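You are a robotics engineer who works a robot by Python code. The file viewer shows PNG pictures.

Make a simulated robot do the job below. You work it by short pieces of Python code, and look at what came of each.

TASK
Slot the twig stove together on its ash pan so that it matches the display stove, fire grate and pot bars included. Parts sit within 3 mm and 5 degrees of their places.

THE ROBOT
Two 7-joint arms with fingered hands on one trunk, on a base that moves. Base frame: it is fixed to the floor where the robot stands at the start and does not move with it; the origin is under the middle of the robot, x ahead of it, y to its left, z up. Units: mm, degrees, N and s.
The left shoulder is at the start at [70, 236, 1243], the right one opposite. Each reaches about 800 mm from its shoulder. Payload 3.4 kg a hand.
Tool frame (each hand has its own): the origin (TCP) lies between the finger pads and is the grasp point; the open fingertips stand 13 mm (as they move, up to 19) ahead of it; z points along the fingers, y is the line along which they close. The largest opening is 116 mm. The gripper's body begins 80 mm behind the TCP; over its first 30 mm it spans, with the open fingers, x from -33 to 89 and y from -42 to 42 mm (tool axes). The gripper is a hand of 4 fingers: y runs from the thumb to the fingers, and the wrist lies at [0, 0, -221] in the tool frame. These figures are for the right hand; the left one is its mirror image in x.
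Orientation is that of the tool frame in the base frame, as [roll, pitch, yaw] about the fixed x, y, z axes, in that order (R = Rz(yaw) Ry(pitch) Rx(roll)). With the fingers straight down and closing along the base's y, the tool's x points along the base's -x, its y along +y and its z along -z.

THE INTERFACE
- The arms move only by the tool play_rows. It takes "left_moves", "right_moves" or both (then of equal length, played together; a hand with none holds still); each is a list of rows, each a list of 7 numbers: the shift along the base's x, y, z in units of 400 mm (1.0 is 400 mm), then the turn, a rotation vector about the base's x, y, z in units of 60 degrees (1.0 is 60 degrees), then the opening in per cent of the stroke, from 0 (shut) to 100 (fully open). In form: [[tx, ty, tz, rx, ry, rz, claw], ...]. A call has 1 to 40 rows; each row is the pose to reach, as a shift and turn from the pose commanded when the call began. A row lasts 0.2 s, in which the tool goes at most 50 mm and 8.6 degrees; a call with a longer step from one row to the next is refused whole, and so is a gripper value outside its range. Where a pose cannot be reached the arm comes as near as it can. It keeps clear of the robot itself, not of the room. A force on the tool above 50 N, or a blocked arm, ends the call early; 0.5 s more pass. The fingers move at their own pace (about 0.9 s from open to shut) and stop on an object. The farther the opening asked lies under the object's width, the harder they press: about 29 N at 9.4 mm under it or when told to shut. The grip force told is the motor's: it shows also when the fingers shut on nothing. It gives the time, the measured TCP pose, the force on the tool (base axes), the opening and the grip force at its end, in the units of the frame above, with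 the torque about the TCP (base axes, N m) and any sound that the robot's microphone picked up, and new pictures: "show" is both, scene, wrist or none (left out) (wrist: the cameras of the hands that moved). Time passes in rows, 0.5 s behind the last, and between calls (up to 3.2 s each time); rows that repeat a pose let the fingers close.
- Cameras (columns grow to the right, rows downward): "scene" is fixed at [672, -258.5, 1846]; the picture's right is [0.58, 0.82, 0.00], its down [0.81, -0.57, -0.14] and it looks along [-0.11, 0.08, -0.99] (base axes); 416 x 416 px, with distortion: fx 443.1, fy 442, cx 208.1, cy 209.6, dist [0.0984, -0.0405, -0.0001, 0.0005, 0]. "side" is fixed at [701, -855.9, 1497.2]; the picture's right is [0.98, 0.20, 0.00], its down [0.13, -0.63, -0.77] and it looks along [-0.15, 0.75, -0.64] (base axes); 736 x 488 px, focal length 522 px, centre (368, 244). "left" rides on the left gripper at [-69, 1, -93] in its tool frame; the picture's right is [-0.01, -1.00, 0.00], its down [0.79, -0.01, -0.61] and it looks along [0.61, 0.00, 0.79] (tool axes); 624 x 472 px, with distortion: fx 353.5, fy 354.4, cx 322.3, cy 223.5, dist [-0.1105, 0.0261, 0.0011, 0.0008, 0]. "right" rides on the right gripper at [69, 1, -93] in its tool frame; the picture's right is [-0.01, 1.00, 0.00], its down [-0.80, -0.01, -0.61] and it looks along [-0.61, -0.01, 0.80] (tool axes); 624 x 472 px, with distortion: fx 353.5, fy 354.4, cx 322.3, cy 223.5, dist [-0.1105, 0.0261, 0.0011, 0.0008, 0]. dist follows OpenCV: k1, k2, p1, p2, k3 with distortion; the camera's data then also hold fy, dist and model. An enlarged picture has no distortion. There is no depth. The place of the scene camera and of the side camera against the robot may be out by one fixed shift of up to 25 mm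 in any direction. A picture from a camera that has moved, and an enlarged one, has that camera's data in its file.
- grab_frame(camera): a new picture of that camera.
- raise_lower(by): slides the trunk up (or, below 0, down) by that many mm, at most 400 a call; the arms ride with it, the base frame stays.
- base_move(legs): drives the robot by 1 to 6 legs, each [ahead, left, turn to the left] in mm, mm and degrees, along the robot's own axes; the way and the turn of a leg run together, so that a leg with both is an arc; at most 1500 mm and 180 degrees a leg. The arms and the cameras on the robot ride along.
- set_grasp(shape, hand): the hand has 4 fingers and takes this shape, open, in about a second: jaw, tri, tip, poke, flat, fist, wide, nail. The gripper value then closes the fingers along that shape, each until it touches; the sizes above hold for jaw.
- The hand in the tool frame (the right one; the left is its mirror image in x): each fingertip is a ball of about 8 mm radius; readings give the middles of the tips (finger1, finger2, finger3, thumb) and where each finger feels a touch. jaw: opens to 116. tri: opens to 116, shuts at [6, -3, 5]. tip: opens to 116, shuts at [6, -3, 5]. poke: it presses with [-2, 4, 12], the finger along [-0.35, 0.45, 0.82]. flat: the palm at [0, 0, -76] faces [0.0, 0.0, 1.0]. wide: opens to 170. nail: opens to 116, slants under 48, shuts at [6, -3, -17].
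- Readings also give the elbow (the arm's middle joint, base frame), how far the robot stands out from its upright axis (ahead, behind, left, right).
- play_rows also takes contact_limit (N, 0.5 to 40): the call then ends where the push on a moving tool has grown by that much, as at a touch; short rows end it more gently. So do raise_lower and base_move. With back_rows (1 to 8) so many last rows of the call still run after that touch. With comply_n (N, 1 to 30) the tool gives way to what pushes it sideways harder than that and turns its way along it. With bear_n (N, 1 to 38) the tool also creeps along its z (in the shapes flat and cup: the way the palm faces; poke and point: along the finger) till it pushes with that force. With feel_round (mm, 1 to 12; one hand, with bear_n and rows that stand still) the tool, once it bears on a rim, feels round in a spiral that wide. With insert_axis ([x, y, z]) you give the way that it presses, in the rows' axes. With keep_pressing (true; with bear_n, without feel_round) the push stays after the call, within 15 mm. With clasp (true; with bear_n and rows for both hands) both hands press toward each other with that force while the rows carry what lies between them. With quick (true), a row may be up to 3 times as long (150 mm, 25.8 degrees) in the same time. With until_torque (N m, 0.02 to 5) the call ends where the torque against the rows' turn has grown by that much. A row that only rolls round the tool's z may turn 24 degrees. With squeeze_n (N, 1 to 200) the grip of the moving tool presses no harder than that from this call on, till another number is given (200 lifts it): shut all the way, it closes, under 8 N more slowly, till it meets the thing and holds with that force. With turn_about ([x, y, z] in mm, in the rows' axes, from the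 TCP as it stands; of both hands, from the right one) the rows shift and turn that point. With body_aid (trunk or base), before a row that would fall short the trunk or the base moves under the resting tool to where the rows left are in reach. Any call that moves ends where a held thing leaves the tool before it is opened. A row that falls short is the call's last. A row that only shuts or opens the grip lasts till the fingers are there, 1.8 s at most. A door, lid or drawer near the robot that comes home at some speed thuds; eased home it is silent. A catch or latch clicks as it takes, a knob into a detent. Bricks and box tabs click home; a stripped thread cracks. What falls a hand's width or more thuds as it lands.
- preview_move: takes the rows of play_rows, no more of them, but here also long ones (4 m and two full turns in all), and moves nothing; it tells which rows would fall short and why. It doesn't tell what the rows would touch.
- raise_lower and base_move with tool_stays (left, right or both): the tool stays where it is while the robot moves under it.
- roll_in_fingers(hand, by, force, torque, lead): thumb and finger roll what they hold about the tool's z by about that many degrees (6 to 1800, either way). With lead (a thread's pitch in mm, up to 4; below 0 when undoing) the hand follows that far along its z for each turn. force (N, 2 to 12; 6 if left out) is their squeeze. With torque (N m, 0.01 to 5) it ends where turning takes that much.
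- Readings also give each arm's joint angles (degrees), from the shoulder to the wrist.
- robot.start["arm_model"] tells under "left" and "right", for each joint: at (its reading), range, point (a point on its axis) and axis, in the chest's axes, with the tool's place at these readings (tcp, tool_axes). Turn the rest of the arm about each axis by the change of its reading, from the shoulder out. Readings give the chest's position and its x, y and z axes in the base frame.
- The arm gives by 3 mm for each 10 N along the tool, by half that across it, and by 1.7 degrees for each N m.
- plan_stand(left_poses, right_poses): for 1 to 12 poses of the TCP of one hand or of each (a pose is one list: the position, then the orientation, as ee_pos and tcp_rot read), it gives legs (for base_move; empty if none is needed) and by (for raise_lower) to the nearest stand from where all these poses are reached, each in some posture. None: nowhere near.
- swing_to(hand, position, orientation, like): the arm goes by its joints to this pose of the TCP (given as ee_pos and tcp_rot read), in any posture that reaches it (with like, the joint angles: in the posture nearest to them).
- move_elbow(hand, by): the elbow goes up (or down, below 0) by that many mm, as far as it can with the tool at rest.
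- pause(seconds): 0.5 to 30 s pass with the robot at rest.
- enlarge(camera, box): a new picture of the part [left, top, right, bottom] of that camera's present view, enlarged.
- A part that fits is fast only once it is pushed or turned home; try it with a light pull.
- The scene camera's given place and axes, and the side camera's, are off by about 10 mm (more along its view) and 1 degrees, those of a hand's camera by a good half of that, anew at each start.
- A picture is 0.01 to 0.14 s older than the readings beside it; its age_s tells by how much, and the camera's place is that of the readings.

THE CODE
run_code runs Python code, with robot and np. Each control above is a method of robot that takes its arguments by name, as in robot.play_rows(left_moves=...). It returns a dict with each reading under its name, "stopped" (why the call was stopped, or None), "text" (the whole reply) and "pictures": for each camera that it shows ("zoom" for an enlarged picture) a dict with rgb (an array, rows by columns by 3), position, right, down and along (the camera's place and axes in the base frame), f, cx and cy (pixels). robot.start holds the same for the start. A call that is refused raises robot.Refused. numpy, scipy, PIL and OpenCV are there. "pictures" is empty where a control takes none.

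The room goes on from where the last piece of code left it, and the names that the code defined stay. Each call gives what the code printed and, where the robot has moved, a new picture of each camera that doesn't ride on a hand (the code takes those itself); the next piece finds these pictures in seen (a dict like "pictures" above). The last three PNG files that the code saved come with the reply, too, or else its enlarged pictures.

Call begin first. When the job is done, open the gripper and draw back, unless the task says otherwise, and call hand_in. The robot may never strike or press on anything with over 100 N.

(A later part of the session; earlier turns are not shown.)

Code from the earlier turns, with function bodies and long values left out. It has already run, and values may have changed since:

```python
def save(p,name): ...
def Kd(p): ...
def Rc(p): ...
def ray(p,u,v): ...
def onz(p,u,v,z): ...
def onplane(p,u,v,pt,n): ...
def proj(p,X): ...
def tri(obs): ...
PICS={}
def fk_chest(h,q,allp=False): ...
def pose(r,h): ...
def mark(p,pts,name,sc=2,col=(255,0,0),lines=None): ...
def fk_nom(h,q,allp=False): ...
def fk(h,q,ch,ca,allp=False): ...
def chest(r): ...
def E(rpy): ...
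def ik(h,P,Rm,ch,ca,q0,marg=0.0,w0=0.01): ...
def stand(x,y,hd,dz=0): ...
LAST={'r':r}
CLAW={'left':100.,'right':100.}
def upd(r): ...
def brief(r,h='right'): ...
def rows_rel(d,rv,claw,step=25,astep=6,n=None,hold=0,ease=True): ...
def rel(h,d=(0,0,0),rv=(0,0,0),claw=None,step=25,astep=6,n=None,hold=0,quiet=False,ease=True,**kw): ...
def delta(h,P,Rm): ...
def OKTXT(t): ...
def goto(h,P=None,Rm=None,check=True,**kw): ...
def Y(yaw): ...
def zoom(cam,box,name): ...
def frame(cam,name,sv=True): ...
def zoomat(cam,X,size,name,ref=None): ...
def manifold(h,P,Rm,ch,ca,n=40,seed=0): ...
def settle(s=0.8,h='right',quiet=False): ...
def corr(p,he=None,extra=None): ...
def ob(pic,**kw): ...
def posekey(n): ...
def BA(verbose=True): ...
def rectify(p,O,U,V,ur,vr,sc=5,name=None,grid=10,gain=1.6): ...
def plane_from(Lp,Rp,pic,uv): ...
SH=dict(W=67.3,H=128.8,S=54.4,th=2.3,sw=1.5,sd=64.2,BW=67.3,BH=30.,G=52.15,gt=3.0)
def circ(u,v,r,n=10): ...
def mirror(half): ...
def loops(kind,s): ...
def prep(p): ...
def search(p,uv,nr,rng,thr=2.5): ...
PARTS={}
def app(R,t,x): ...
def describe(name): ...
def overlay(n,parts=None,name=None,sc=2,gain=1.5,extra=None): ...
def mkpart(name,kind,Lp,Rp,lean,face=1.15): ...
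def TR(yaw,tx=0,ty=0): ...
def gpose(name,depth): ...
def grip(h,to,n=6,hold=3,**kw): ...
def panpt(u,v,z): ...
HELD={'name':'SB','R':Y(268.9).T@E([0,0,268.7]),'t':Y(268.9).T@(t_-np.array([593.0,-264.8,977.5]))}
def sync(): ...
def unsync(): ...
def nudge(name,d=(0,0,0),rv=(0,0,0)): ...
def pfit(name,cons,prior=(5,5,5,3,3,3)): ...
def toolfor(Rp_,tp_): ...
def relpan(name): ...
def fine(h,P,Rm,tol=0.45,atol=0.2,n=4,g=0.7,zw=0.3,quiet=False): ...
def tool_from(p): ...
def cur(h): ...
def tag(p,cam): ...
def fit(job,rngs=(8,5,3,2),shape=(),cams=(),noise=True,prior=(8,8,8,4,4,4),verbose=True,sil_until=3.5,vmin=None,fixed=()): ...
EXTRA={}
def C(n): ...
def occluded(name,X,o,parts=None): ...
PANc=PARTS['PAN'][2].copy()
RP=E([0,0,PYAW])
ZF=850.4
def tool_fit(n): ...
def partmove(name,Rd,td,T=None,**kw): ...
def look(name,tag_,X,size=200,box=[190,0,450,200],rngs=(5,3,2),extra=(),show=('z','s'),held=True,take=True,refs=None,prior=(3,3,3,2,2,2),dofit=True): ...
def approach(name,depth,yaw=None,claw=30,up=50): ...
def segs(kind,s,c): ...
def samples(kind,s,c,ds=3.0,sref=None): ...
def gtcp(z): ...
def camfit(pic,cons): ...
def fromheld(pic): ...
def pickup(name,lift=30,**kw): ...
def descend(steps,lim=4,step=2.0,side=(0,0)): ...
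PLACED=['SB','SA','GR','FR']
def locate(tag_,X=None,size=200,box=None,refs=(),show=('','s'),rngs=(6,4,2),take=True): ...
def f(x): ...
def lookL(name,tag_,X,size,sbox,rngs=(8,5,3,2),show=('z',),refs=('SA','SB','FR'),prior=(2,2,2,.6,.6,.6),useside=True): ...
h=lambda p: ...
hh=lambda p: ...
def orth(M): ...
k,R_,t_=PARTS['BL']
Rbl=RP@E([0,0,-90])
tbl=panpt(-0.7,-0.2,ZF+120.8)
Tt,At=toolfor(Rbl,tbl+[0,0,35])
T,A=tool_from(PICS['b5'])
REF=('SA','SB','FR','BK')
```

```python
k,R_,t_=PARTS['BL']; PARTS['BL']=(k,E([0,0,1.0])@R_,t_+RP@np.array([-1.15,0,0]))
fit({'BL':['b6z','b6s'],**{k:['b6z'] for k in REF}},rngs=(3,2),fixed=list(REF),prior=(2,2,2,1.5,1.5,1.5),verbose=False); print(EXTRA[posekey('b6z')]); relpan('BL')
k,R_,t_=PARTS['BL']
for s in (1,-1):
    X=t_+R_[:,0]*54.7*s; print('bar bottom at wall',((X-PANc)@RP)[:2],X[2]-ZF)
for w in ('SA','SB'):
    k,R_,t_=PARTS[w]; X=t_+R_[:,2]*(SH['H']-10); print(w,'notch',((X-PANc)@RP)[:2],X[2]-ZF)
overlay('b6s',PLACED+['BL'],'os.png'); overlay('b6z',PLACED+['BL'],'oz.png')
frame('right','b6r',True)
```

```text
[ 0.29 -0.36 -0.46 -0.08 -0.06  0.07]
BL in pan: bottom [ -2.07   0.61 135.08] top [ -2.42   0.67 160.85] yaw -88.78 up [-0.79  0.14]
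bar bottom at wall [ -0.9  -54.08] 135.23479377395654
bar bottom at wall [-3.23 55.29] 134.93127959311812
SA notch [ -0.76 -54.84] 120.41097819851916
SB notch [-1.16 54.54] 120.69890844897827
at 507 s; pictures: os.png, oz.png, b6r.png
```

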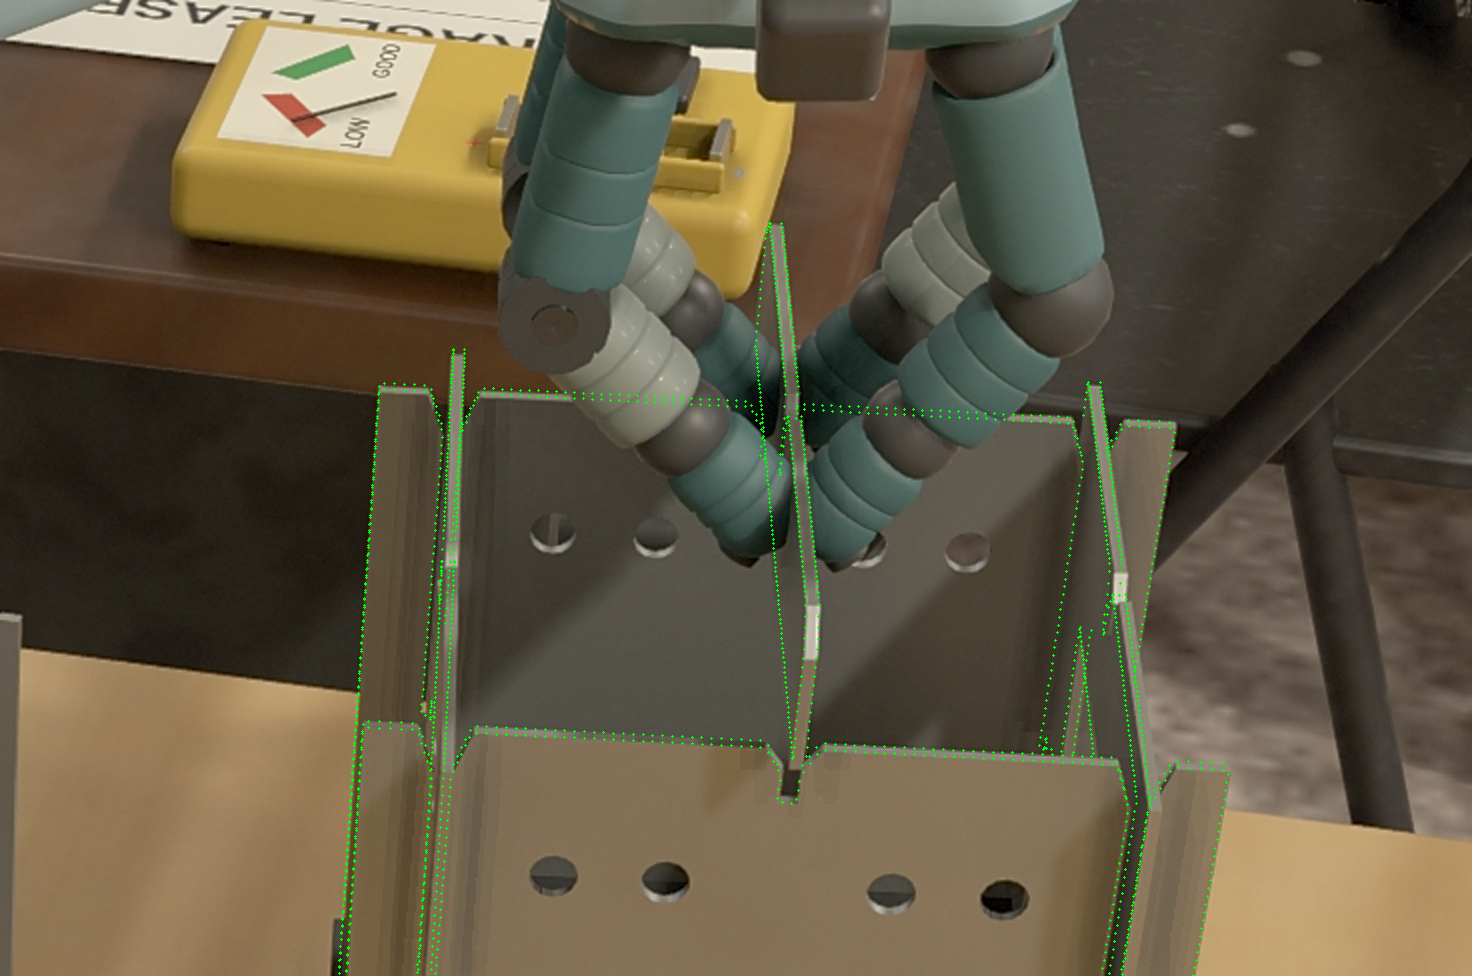

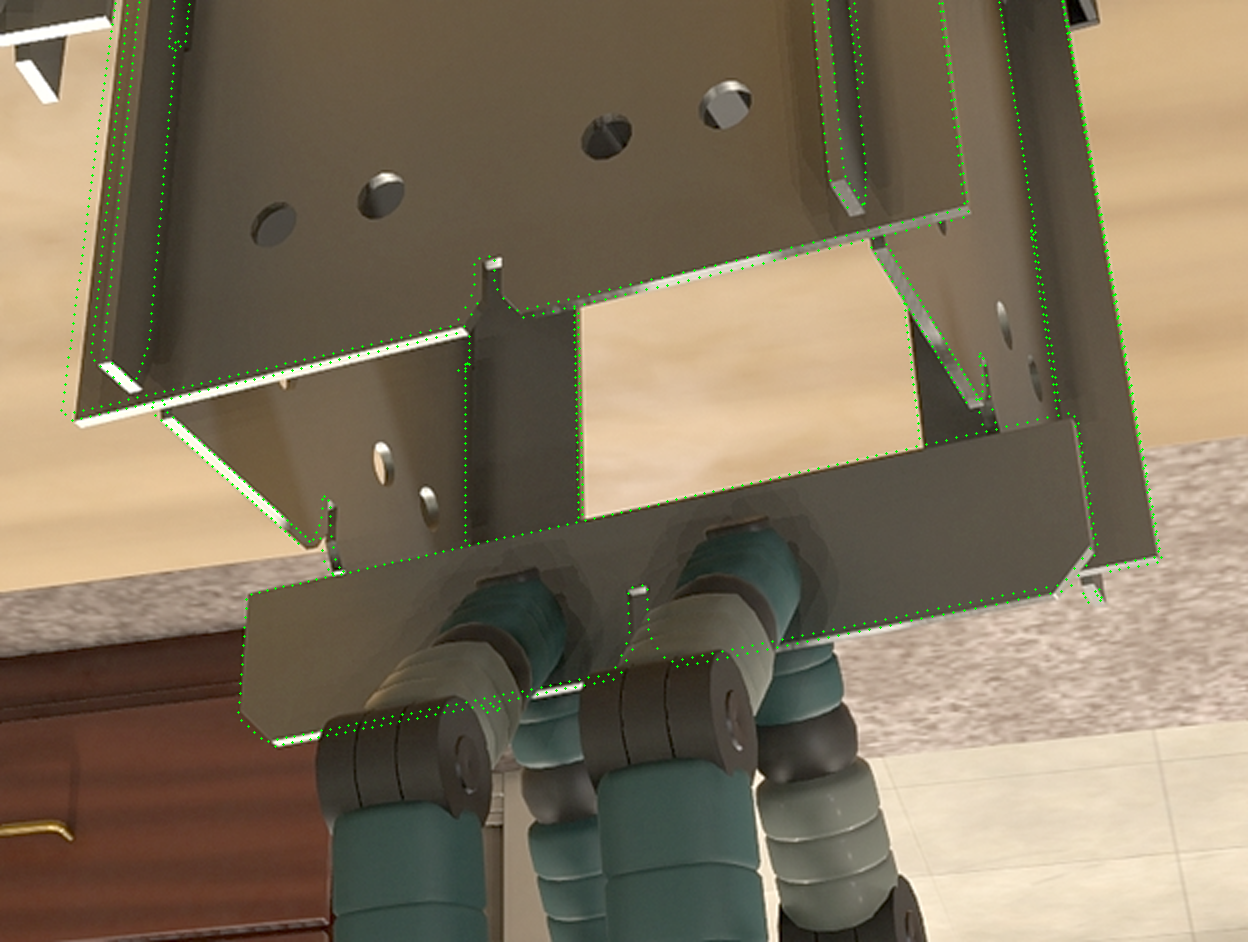

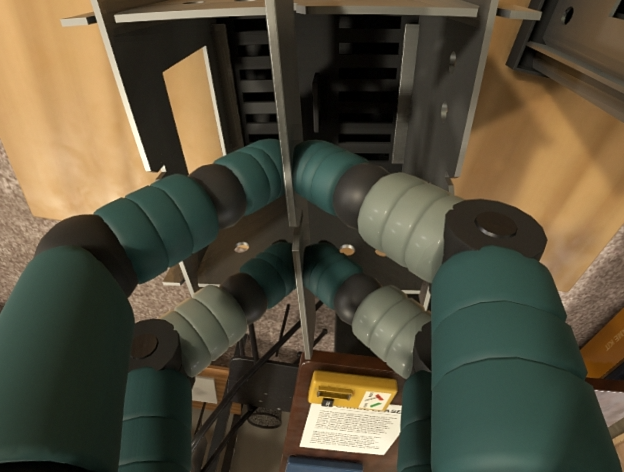

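```python
Rbl=RP@E([0,0,-89.8]); tbl=panpt(-0.95,0.2,ZF+120.6)
r=partmove('BL',Rbl,tbl+[0,0,11.5],step=1.5,contact_limit=3,hold=3)
lookL('BL','b7',panpt(0,0,ZF+135),140,[405,105,500,190],rngs=(4,3,2),show=('z','s'),refs=REF,prior=(2,2,2,1,1,1))
def ends(n,walls):
    k,R_,t_=PARTS[n]
    for s in (1,-1):
        X=t_+R_[:,0]*54.7*s; print('bar bottom at wall',((X-PANc)@RP)[:2],round(X[2]-ZF,1))
    for w in walls:
        k,R_,t_=PARTS[w]; X=t_+R_[:,2]*(SH['H']-10); print(w,'notch',((X-PANc)@RP)[:2],round(X[2]-ZF,1))
ends('BL',('SA','SB'))
```

```text
move [ 1.45 -0.28 -2.95] [ 0.07  0.8  -1.02]
right pos [666.9, 27.1, 1004.6] rot [-177.8, 1.0, -86.2] F [0.03, -0.15, -0.55] T [-0.02, 0.03, 0.02] open 9.5 grip 28.7 q [63, 33, -61, 76, -117, 94, 62] stopped None
   > right_touch: [[18.3, -1.4, 0.9], [-18.9, -0.4, 2.0], [-18.8, -1.5, 1.7], [18.9, -3.2, 1.3]]
corr [ 0.35 -0.31 -1.44 -0.09 -0.03  0.11]
BL in pan: bottom [ -0.87  -0.05 132.85] top [ -0.46  -0.43 158.62] yaw -89.75 up [ 0.91 -0.84]
bar bottom at wall [ -0.63 -54.75] 132.1
bar bottom at wall [-1.11 54.64] 133.7
SA notch [ -0.76 -54.83] 120.4
SB notch [-1.16 54.54] 120.7
at 509 s; pictures: scene, side, b7s.png, oz.png, os.png
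```

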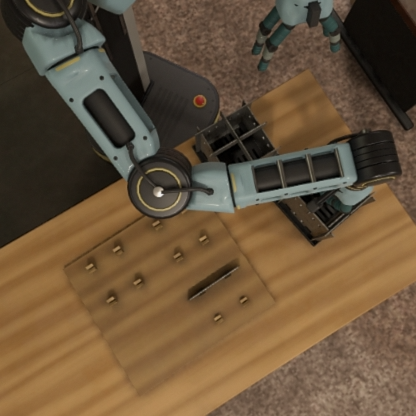

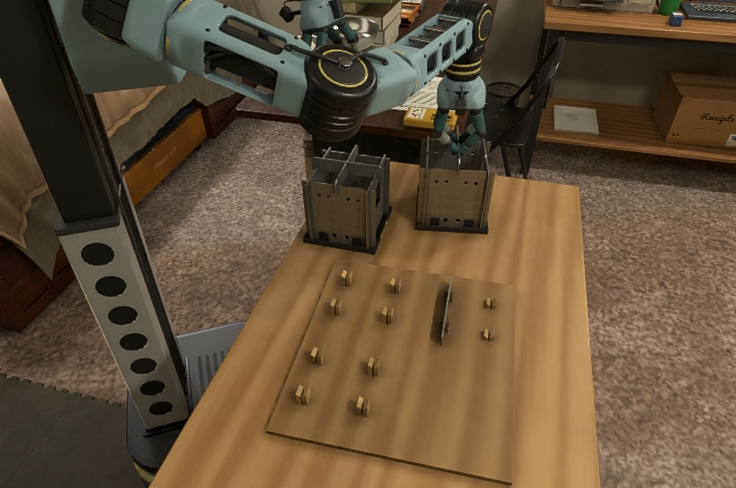

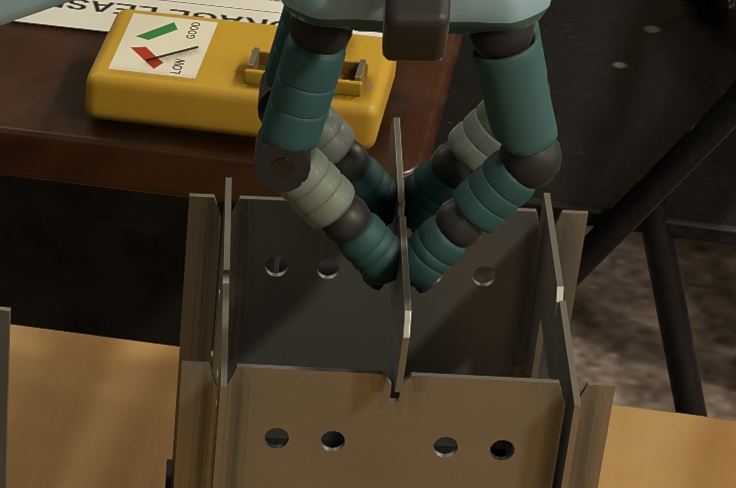

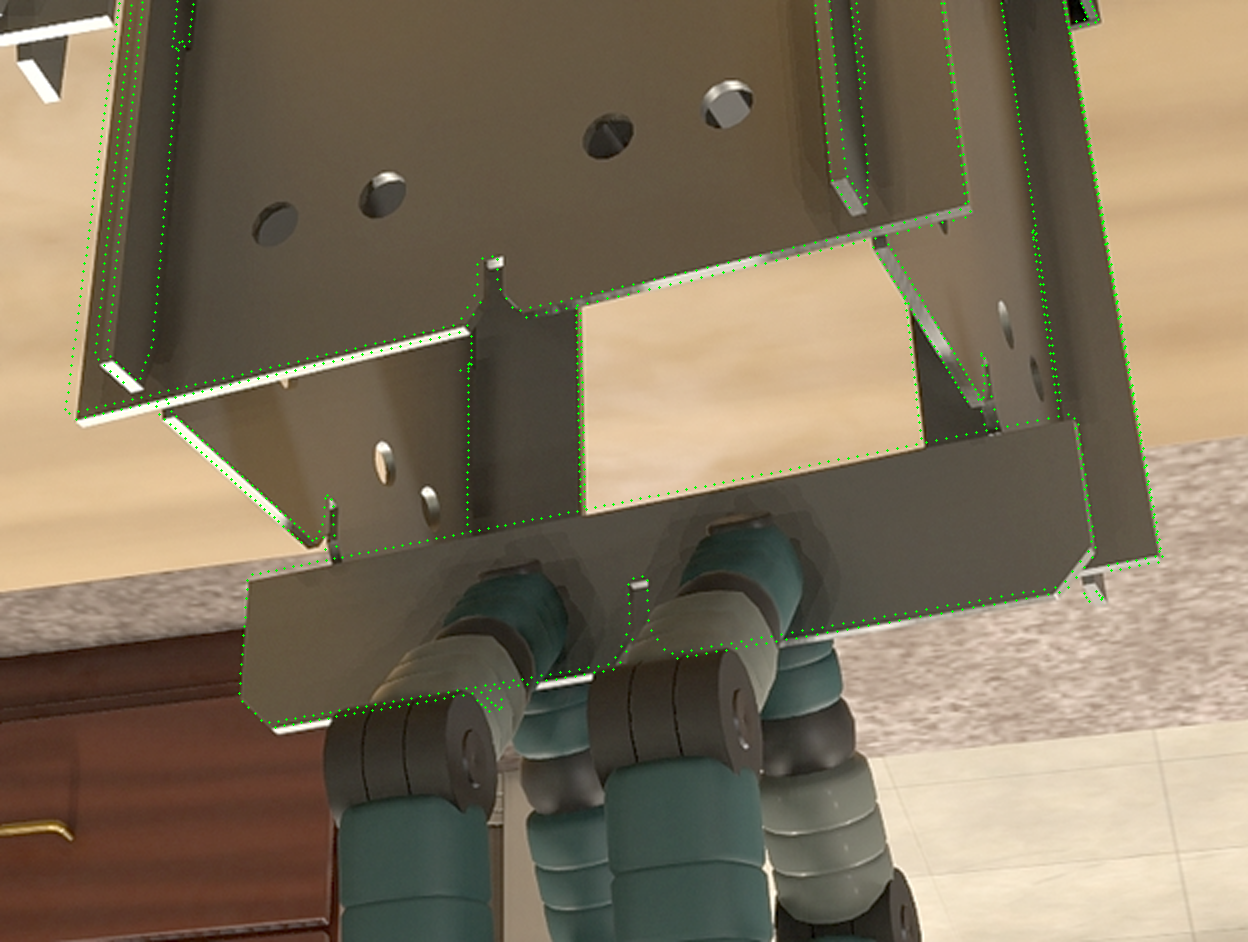

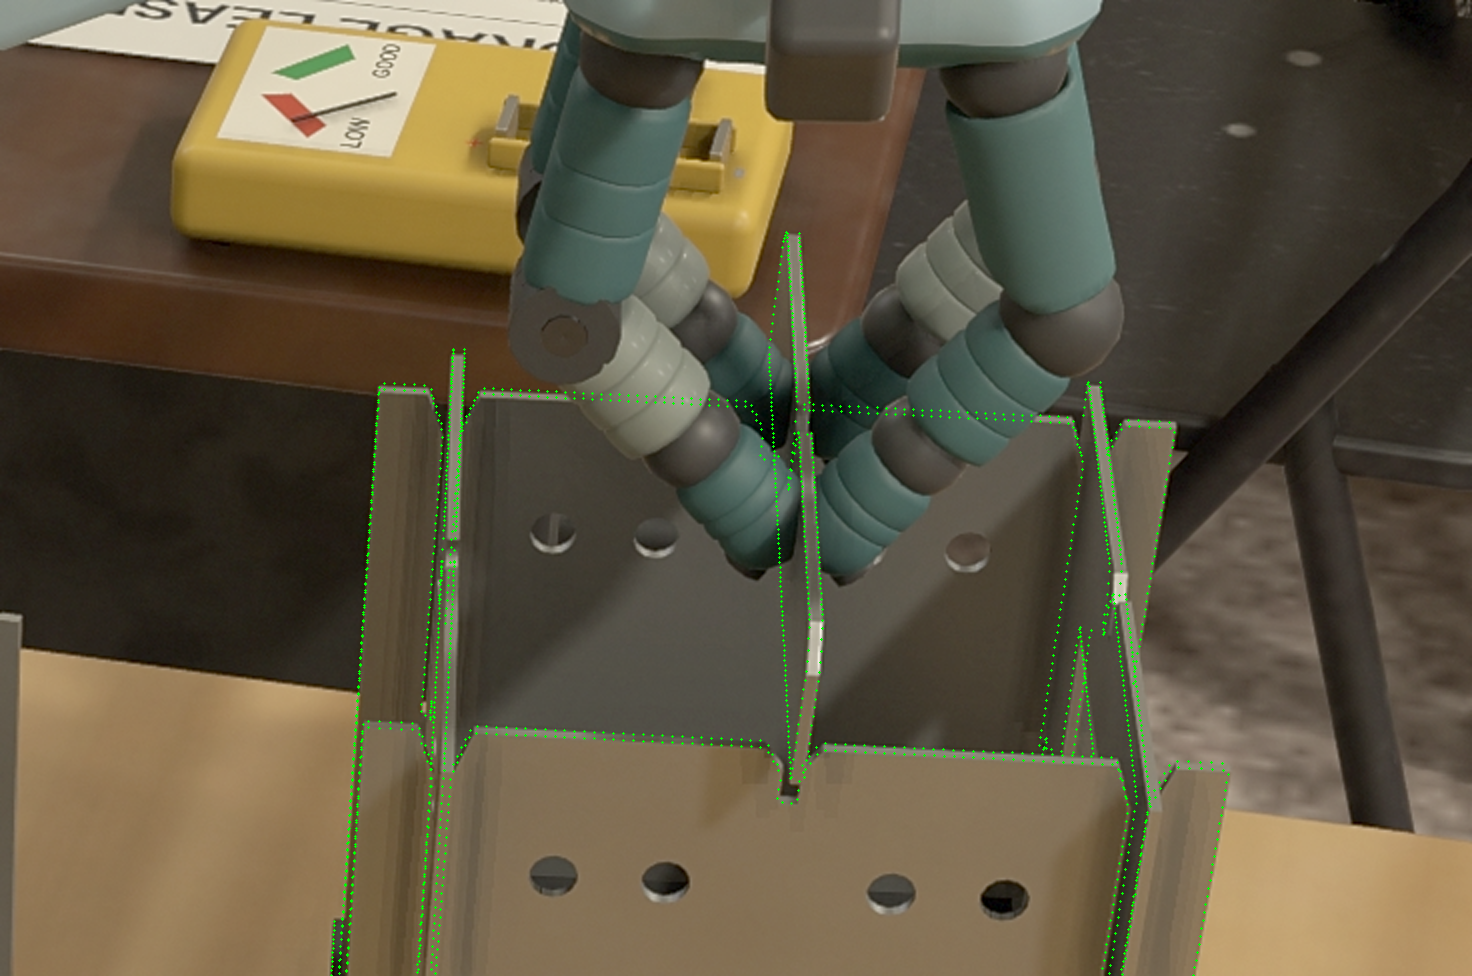

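```python
r=rel('right',[0,0,-7]+RP@np.array([0,0.2,0]),RP@np.array([-0.6,-0.3,0]),step=1.2,hold=3,contact_limit=3)
if not r['stopped']:
    r=descend([3.5,3],lim=3,step=0.7)
k,R_,t_=PARTS['BL']; PARTS['BL']=(k,Rbl,tbl+[0,0,0.5])
lookL('BL','b8',panpt(0,0,ZF+135),140,[405,105,500,190],rngs=(5,3,2),show=('z','s'),refs=REF,prior=(2,2,2,1,1,1)); ends('BL',('SA','SB'))
```

```text
right pos [666.6, 27.7, 996.5] rot [-177.7, 0.4, -86.2] F [0.76, 0.12, -0.16] T [0.02, -0.01, -0.01] open 9.5 grip 29.5 q [62, 32, -60, 76, -118, 94, 61] stopped None
   > right_touch: [[17.1, -0.9, 1.4], [-19.3, 0.3, 2.3], [-18.4, -1.7, 2.7], [18.9, -3.4, 1.4]]
z 993.6 F(pan) [ 1.12  0.11 -0.49] T [-0.02 -0.01 -0.01]
right pos [666.4, 27.7, 992.2] rot [-177.7, 0.3, -86.2] F [0.62, -0.14, 2.14] T [-0.01, 0.0, 0.01] open 9.5 grip 28.7 q [62, 32, -60, 75, -119, 93, 61] stopped stopped in row 9 (right hand): the force on the tool changed by as much as was asked; the commanded pose now lies on the row's line, as far along as the tool got
   > right_touch: [[17.1, -1.2, 0.9], [-18.8, 0.5, 2.0], [-17.6, -1.9, 1.7], [19.3, -3.1, 2.5]]
z 992.2 F(pan) [ 0.6  -0.2   2.14] T [-0.01  0.    0.01]
corr [-0.05  0.32 -1.2   0.03 -0.08  0.02]
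BL in pan: bottom [ -1.33   0.11 120.46] top [ -1.06   0.01 146.23] yaw -89.73 up [ 0.59 -0.22]
bar bottom at wall [ -1.07 -54.59] 120.2
bar bottom at wall [-1.59 54.81] 120.7
SA notch [ -0.76 -54.83] 120.4
SB notch [-1.16 54.54] 120.7
at 516 s; pictures: scene, side, b8s.png, oz.png, os.png
```

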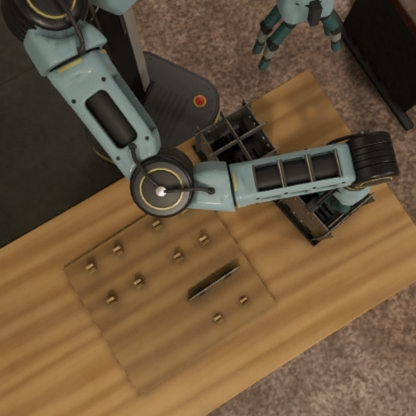

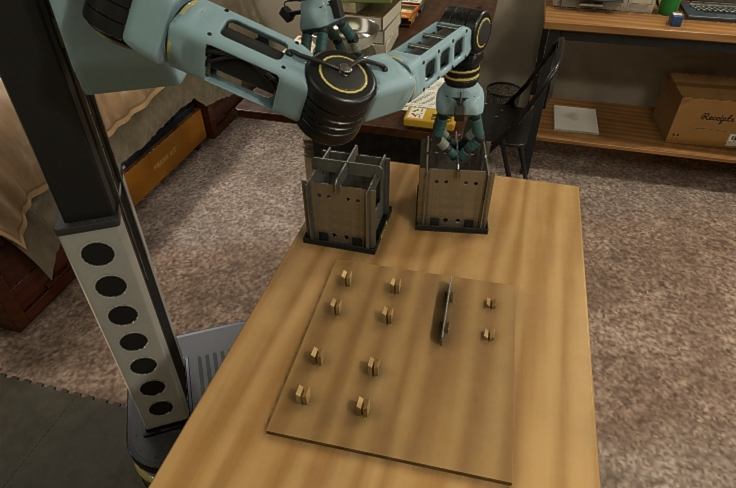

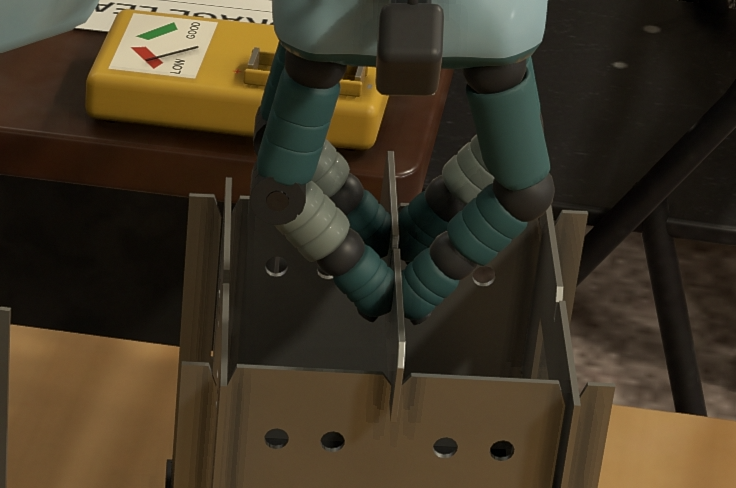

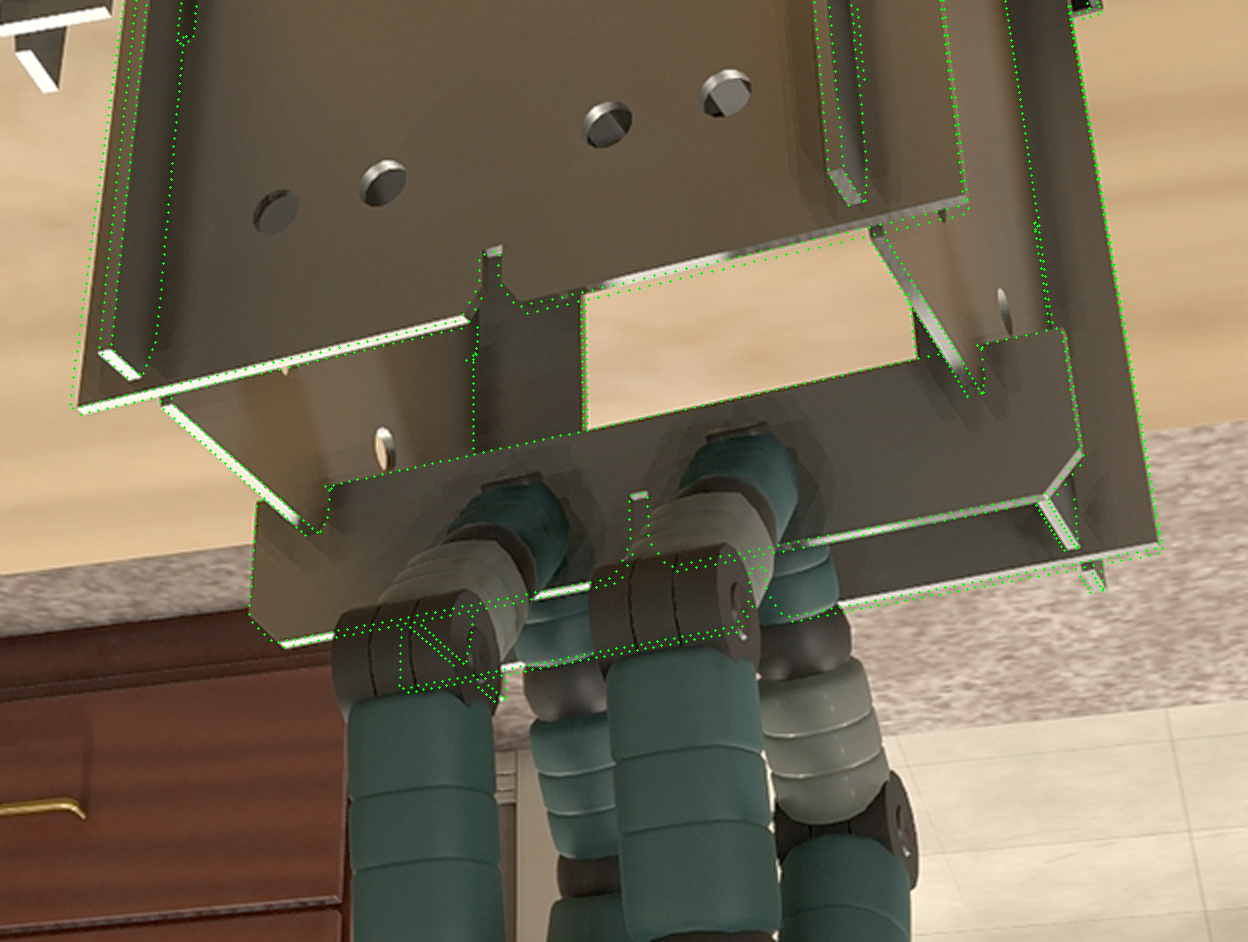

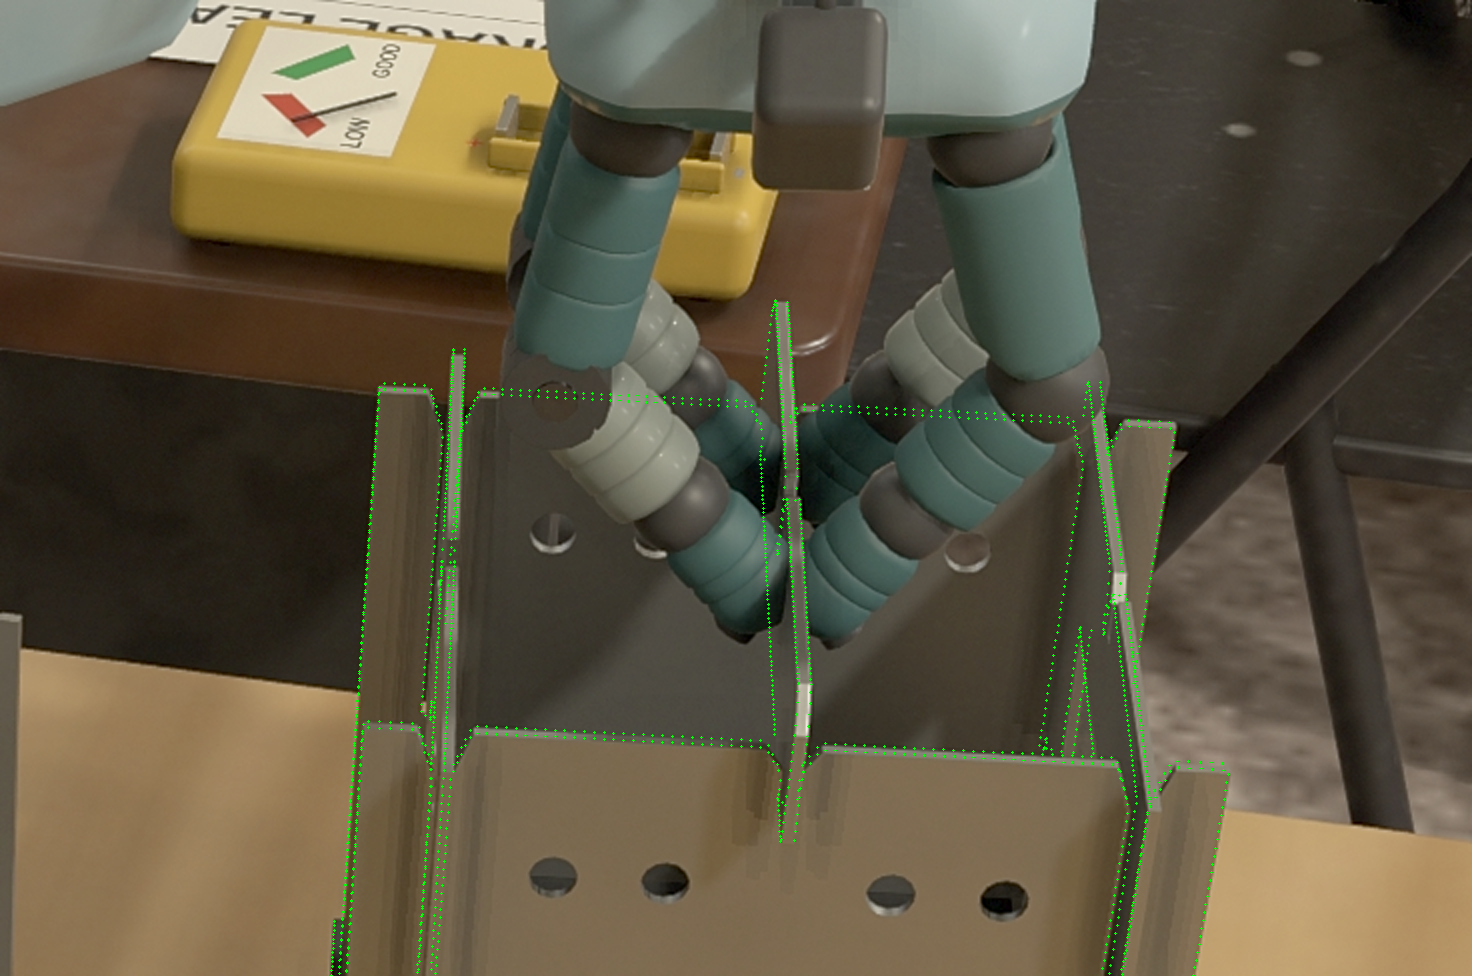

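```python
rows=[[0,0,z/400,0,0,0,float(c)] for z,c in zip([0.5,1,1.5,2,2,2,2,2,2,2,2],[2,4,6,8,10,13,16,19,22,22,22])]
CLAW['right']=22.; r=upd(robot.play_rows(right_moves=rows)); brief(r,'right')
r=rel('right',[0,0,45],step=5,hold=1,contact_limit=4)
HELD['name']=None; PLACED.append('BL')
r=rel('right',[0,0,25],step=12,hold=2)
lookL('BL','b9',panpt(0,0,ZF+135),140,[405,105,500,190],rngs=(5,3,2),show=('z','s'),refs=REF,prior=(2,2,2,3,3,1)); ends('BL',('SA','SB'))
```

```text
right pos [665.4, 27.2, 993.0] rot [-177.7, 0.4, -86.1] F [0.19, 0.06, -0.09] T [-0.01, 0.03, -0.02] open 25.8 grip 0.1 q [62, 32, -60, 75, -118, 93, 61] stopped None
right pos [665.5, 27.9, 1039.5] rot [-177.8, 0.7, -86.1] F [-0.3, 0.7, 0.7] T [0.02, -0.01, -0.01] open 25.8 grip 0.2 q [65, 33, -58, 78, -116, 99, 62] stopped None
right pos [665.1, 28.9, 1064.0] rot [-177.8, 0.5, -86.2] F [-0.09, 0.31, 0.14] T [0.0, 0.0, 0.02] open 25.8 grip 0.0 q [68, 33, -57, 78, -115, 102, 62] stopped None
corr [-0.02  0.45  0.63  0.04 -0.06 -0.15]
BL in pan: bottom [ -1.15  -0.78 121.33] top [ -1.17  -0.91 147.1 ] yaw -89.71 up [-0.04 -0.29]
bar bottom at wall [ -0.87 -55.48] 121.1
bar bottom at wall [-1.43 53.92] 121.6
SA notch [ -0.76 -54.83] 120.4
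SB notch [-1.16 54.54] 120.7
at 523 s; pictures: scene, side, b9s.png, oz.png, os.png
```

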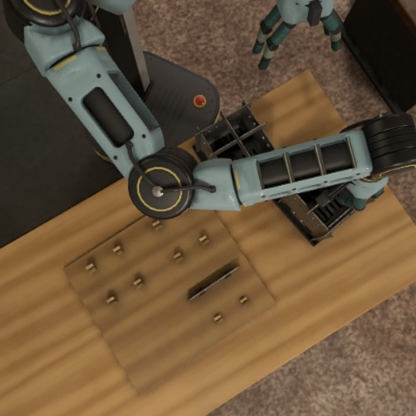

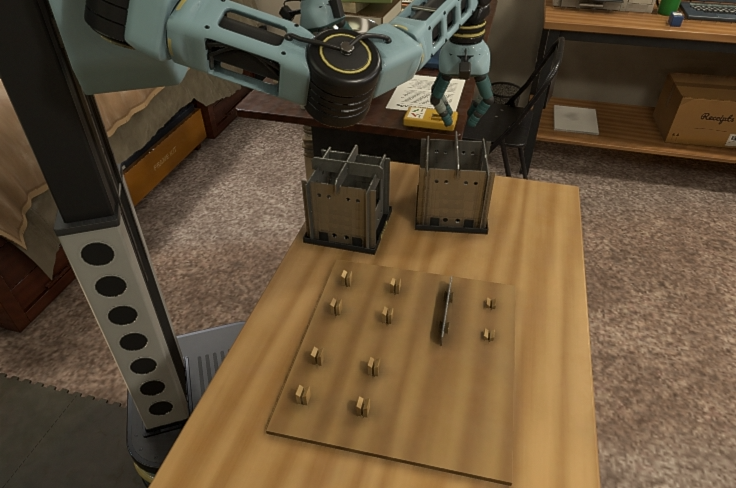

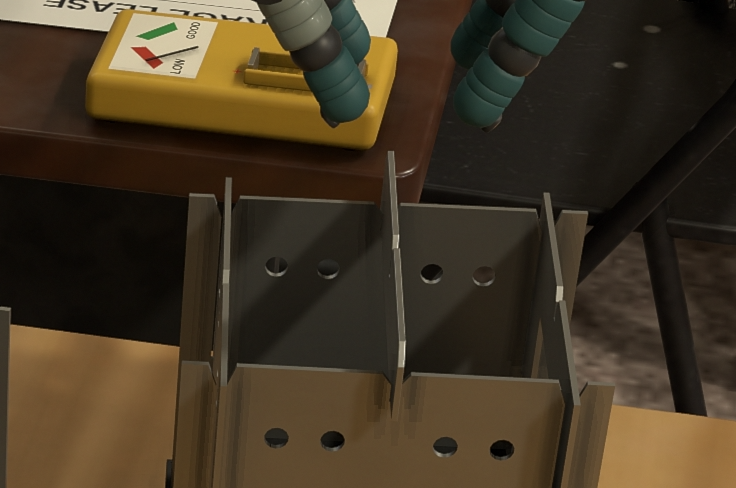

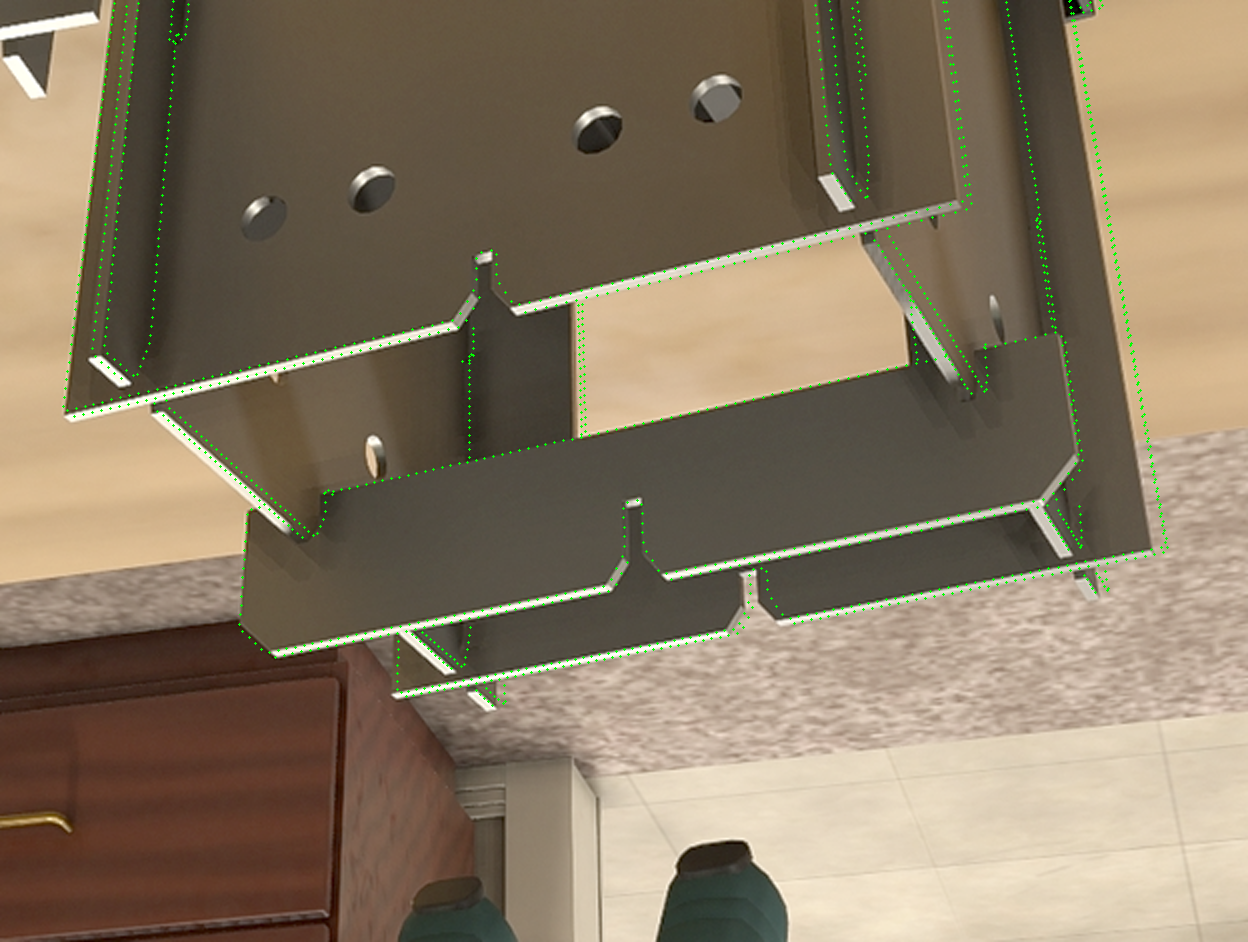

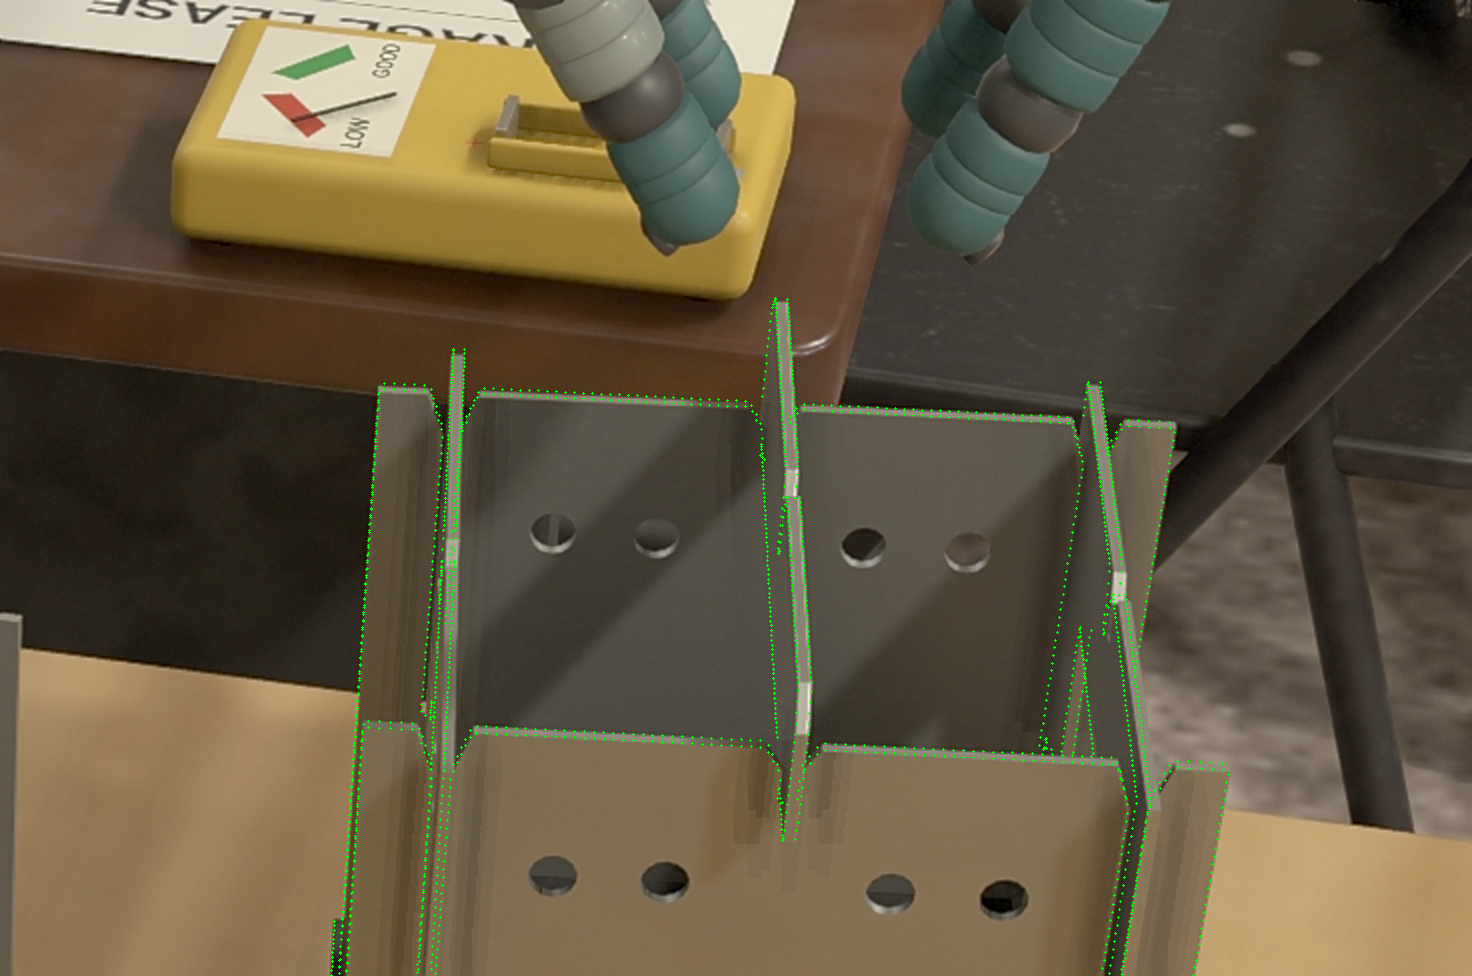

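```python
goto('right',panpt(30,0,1075),Y(5.5),claw=90,hold=3,astep=7)
frame('right','w1',False); zoomat('right',panpt(0,0,ZF+130),170,'w1z'); zoomat('left',panpt(0,0,ZF+80),230,'w1l'); zoom('side',[400,115,510,245],'w1s')
ALL=['SA','SB','FR','BK','BL']
PARTS['BL']=('barL',Rbl,panpt(-1.2,0,ZF+120.6))
fit({k:['w1','w1z','w1l','w1s'] for k in ALL+['PAN']},rngs=(8,6,4),fixed=ALL+['PAN'],verbose=False); print(LAST['x'])
fit({k:['w1','w1z','w1l','w1s'] for k in ALL+['PAN']},rngs=(4,3,2),fixed=['PAN'],prior=(2,2,2,1,1,1),verbose=False); print(LAST['x'])
for k in ALL: relpan(k)
overlay('w1z',PLACED+['PAN'],'oz.png'); overlay('w1l',PLACED+['PAN'],'os.png')
```

```text
right pos [696.9, 29.5, 1076.0] rot [-179.8, 0.4, 5.2] F [0.12, 0.03, -0.01] T [0.0, 0.02, -0.02] open 104.0 grip 0.0 q [77, 30, -66, 64, -107, 98, -36] stopped None
([('left', np.float64(331.9), np.float64(126.1), np.float64(1172.1)), ('right', np.float64(766.4), np.float64(34.8), np.float64(1166.2))], array([[-0.75,  0.08, -0.66,  0.15, -0.18,  0.03],
       [-0.2 ,  0.86, -1.28,  0.24, -0.1 , -0.1 ]]))
([('left', np.float64(331.9), np.float64(126.1), np.float64(1172.1)), ('right', np.float64(766.4), np.float64(34.8), np.float64(1166.2))], array([[ 0.35, -0.41,  0.05, -0.03, -0.15,  0.11],
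       [ 0.38,  0.28,  0.25,  0.09,  0.06, -0.04]]))
SA in pan: bottom [ -0.84 -54.73   0.88] top [ -0.68 -54.24 129.96] yaw 179.76 up [0.07 0.22]
SB in pan: bottom [-1.12 56.02  1.07] top [ -1.06  55.08 130.15] yaw -0.36 up [ 0.03 -0.42]
FR in pan: bottom [54.28 -0.58  0.65] top [ 53.88  -0.47 129.72] yaw -89.98 up [-0.18  0.05]
BK in pan: bottom [-55.31   0.59   1.07] top [-55.22   0.86 130.15] yaw 90.26 up [0.04 0.12]
BL in pan: bottom [ -1.04   0.85 119.96] top [ -0.98   0.88 145.74] yaw -89.87 up [0.13 0.06]
at 528 s; pictures: scene, side, w1s.png, oz.png, os.png
```

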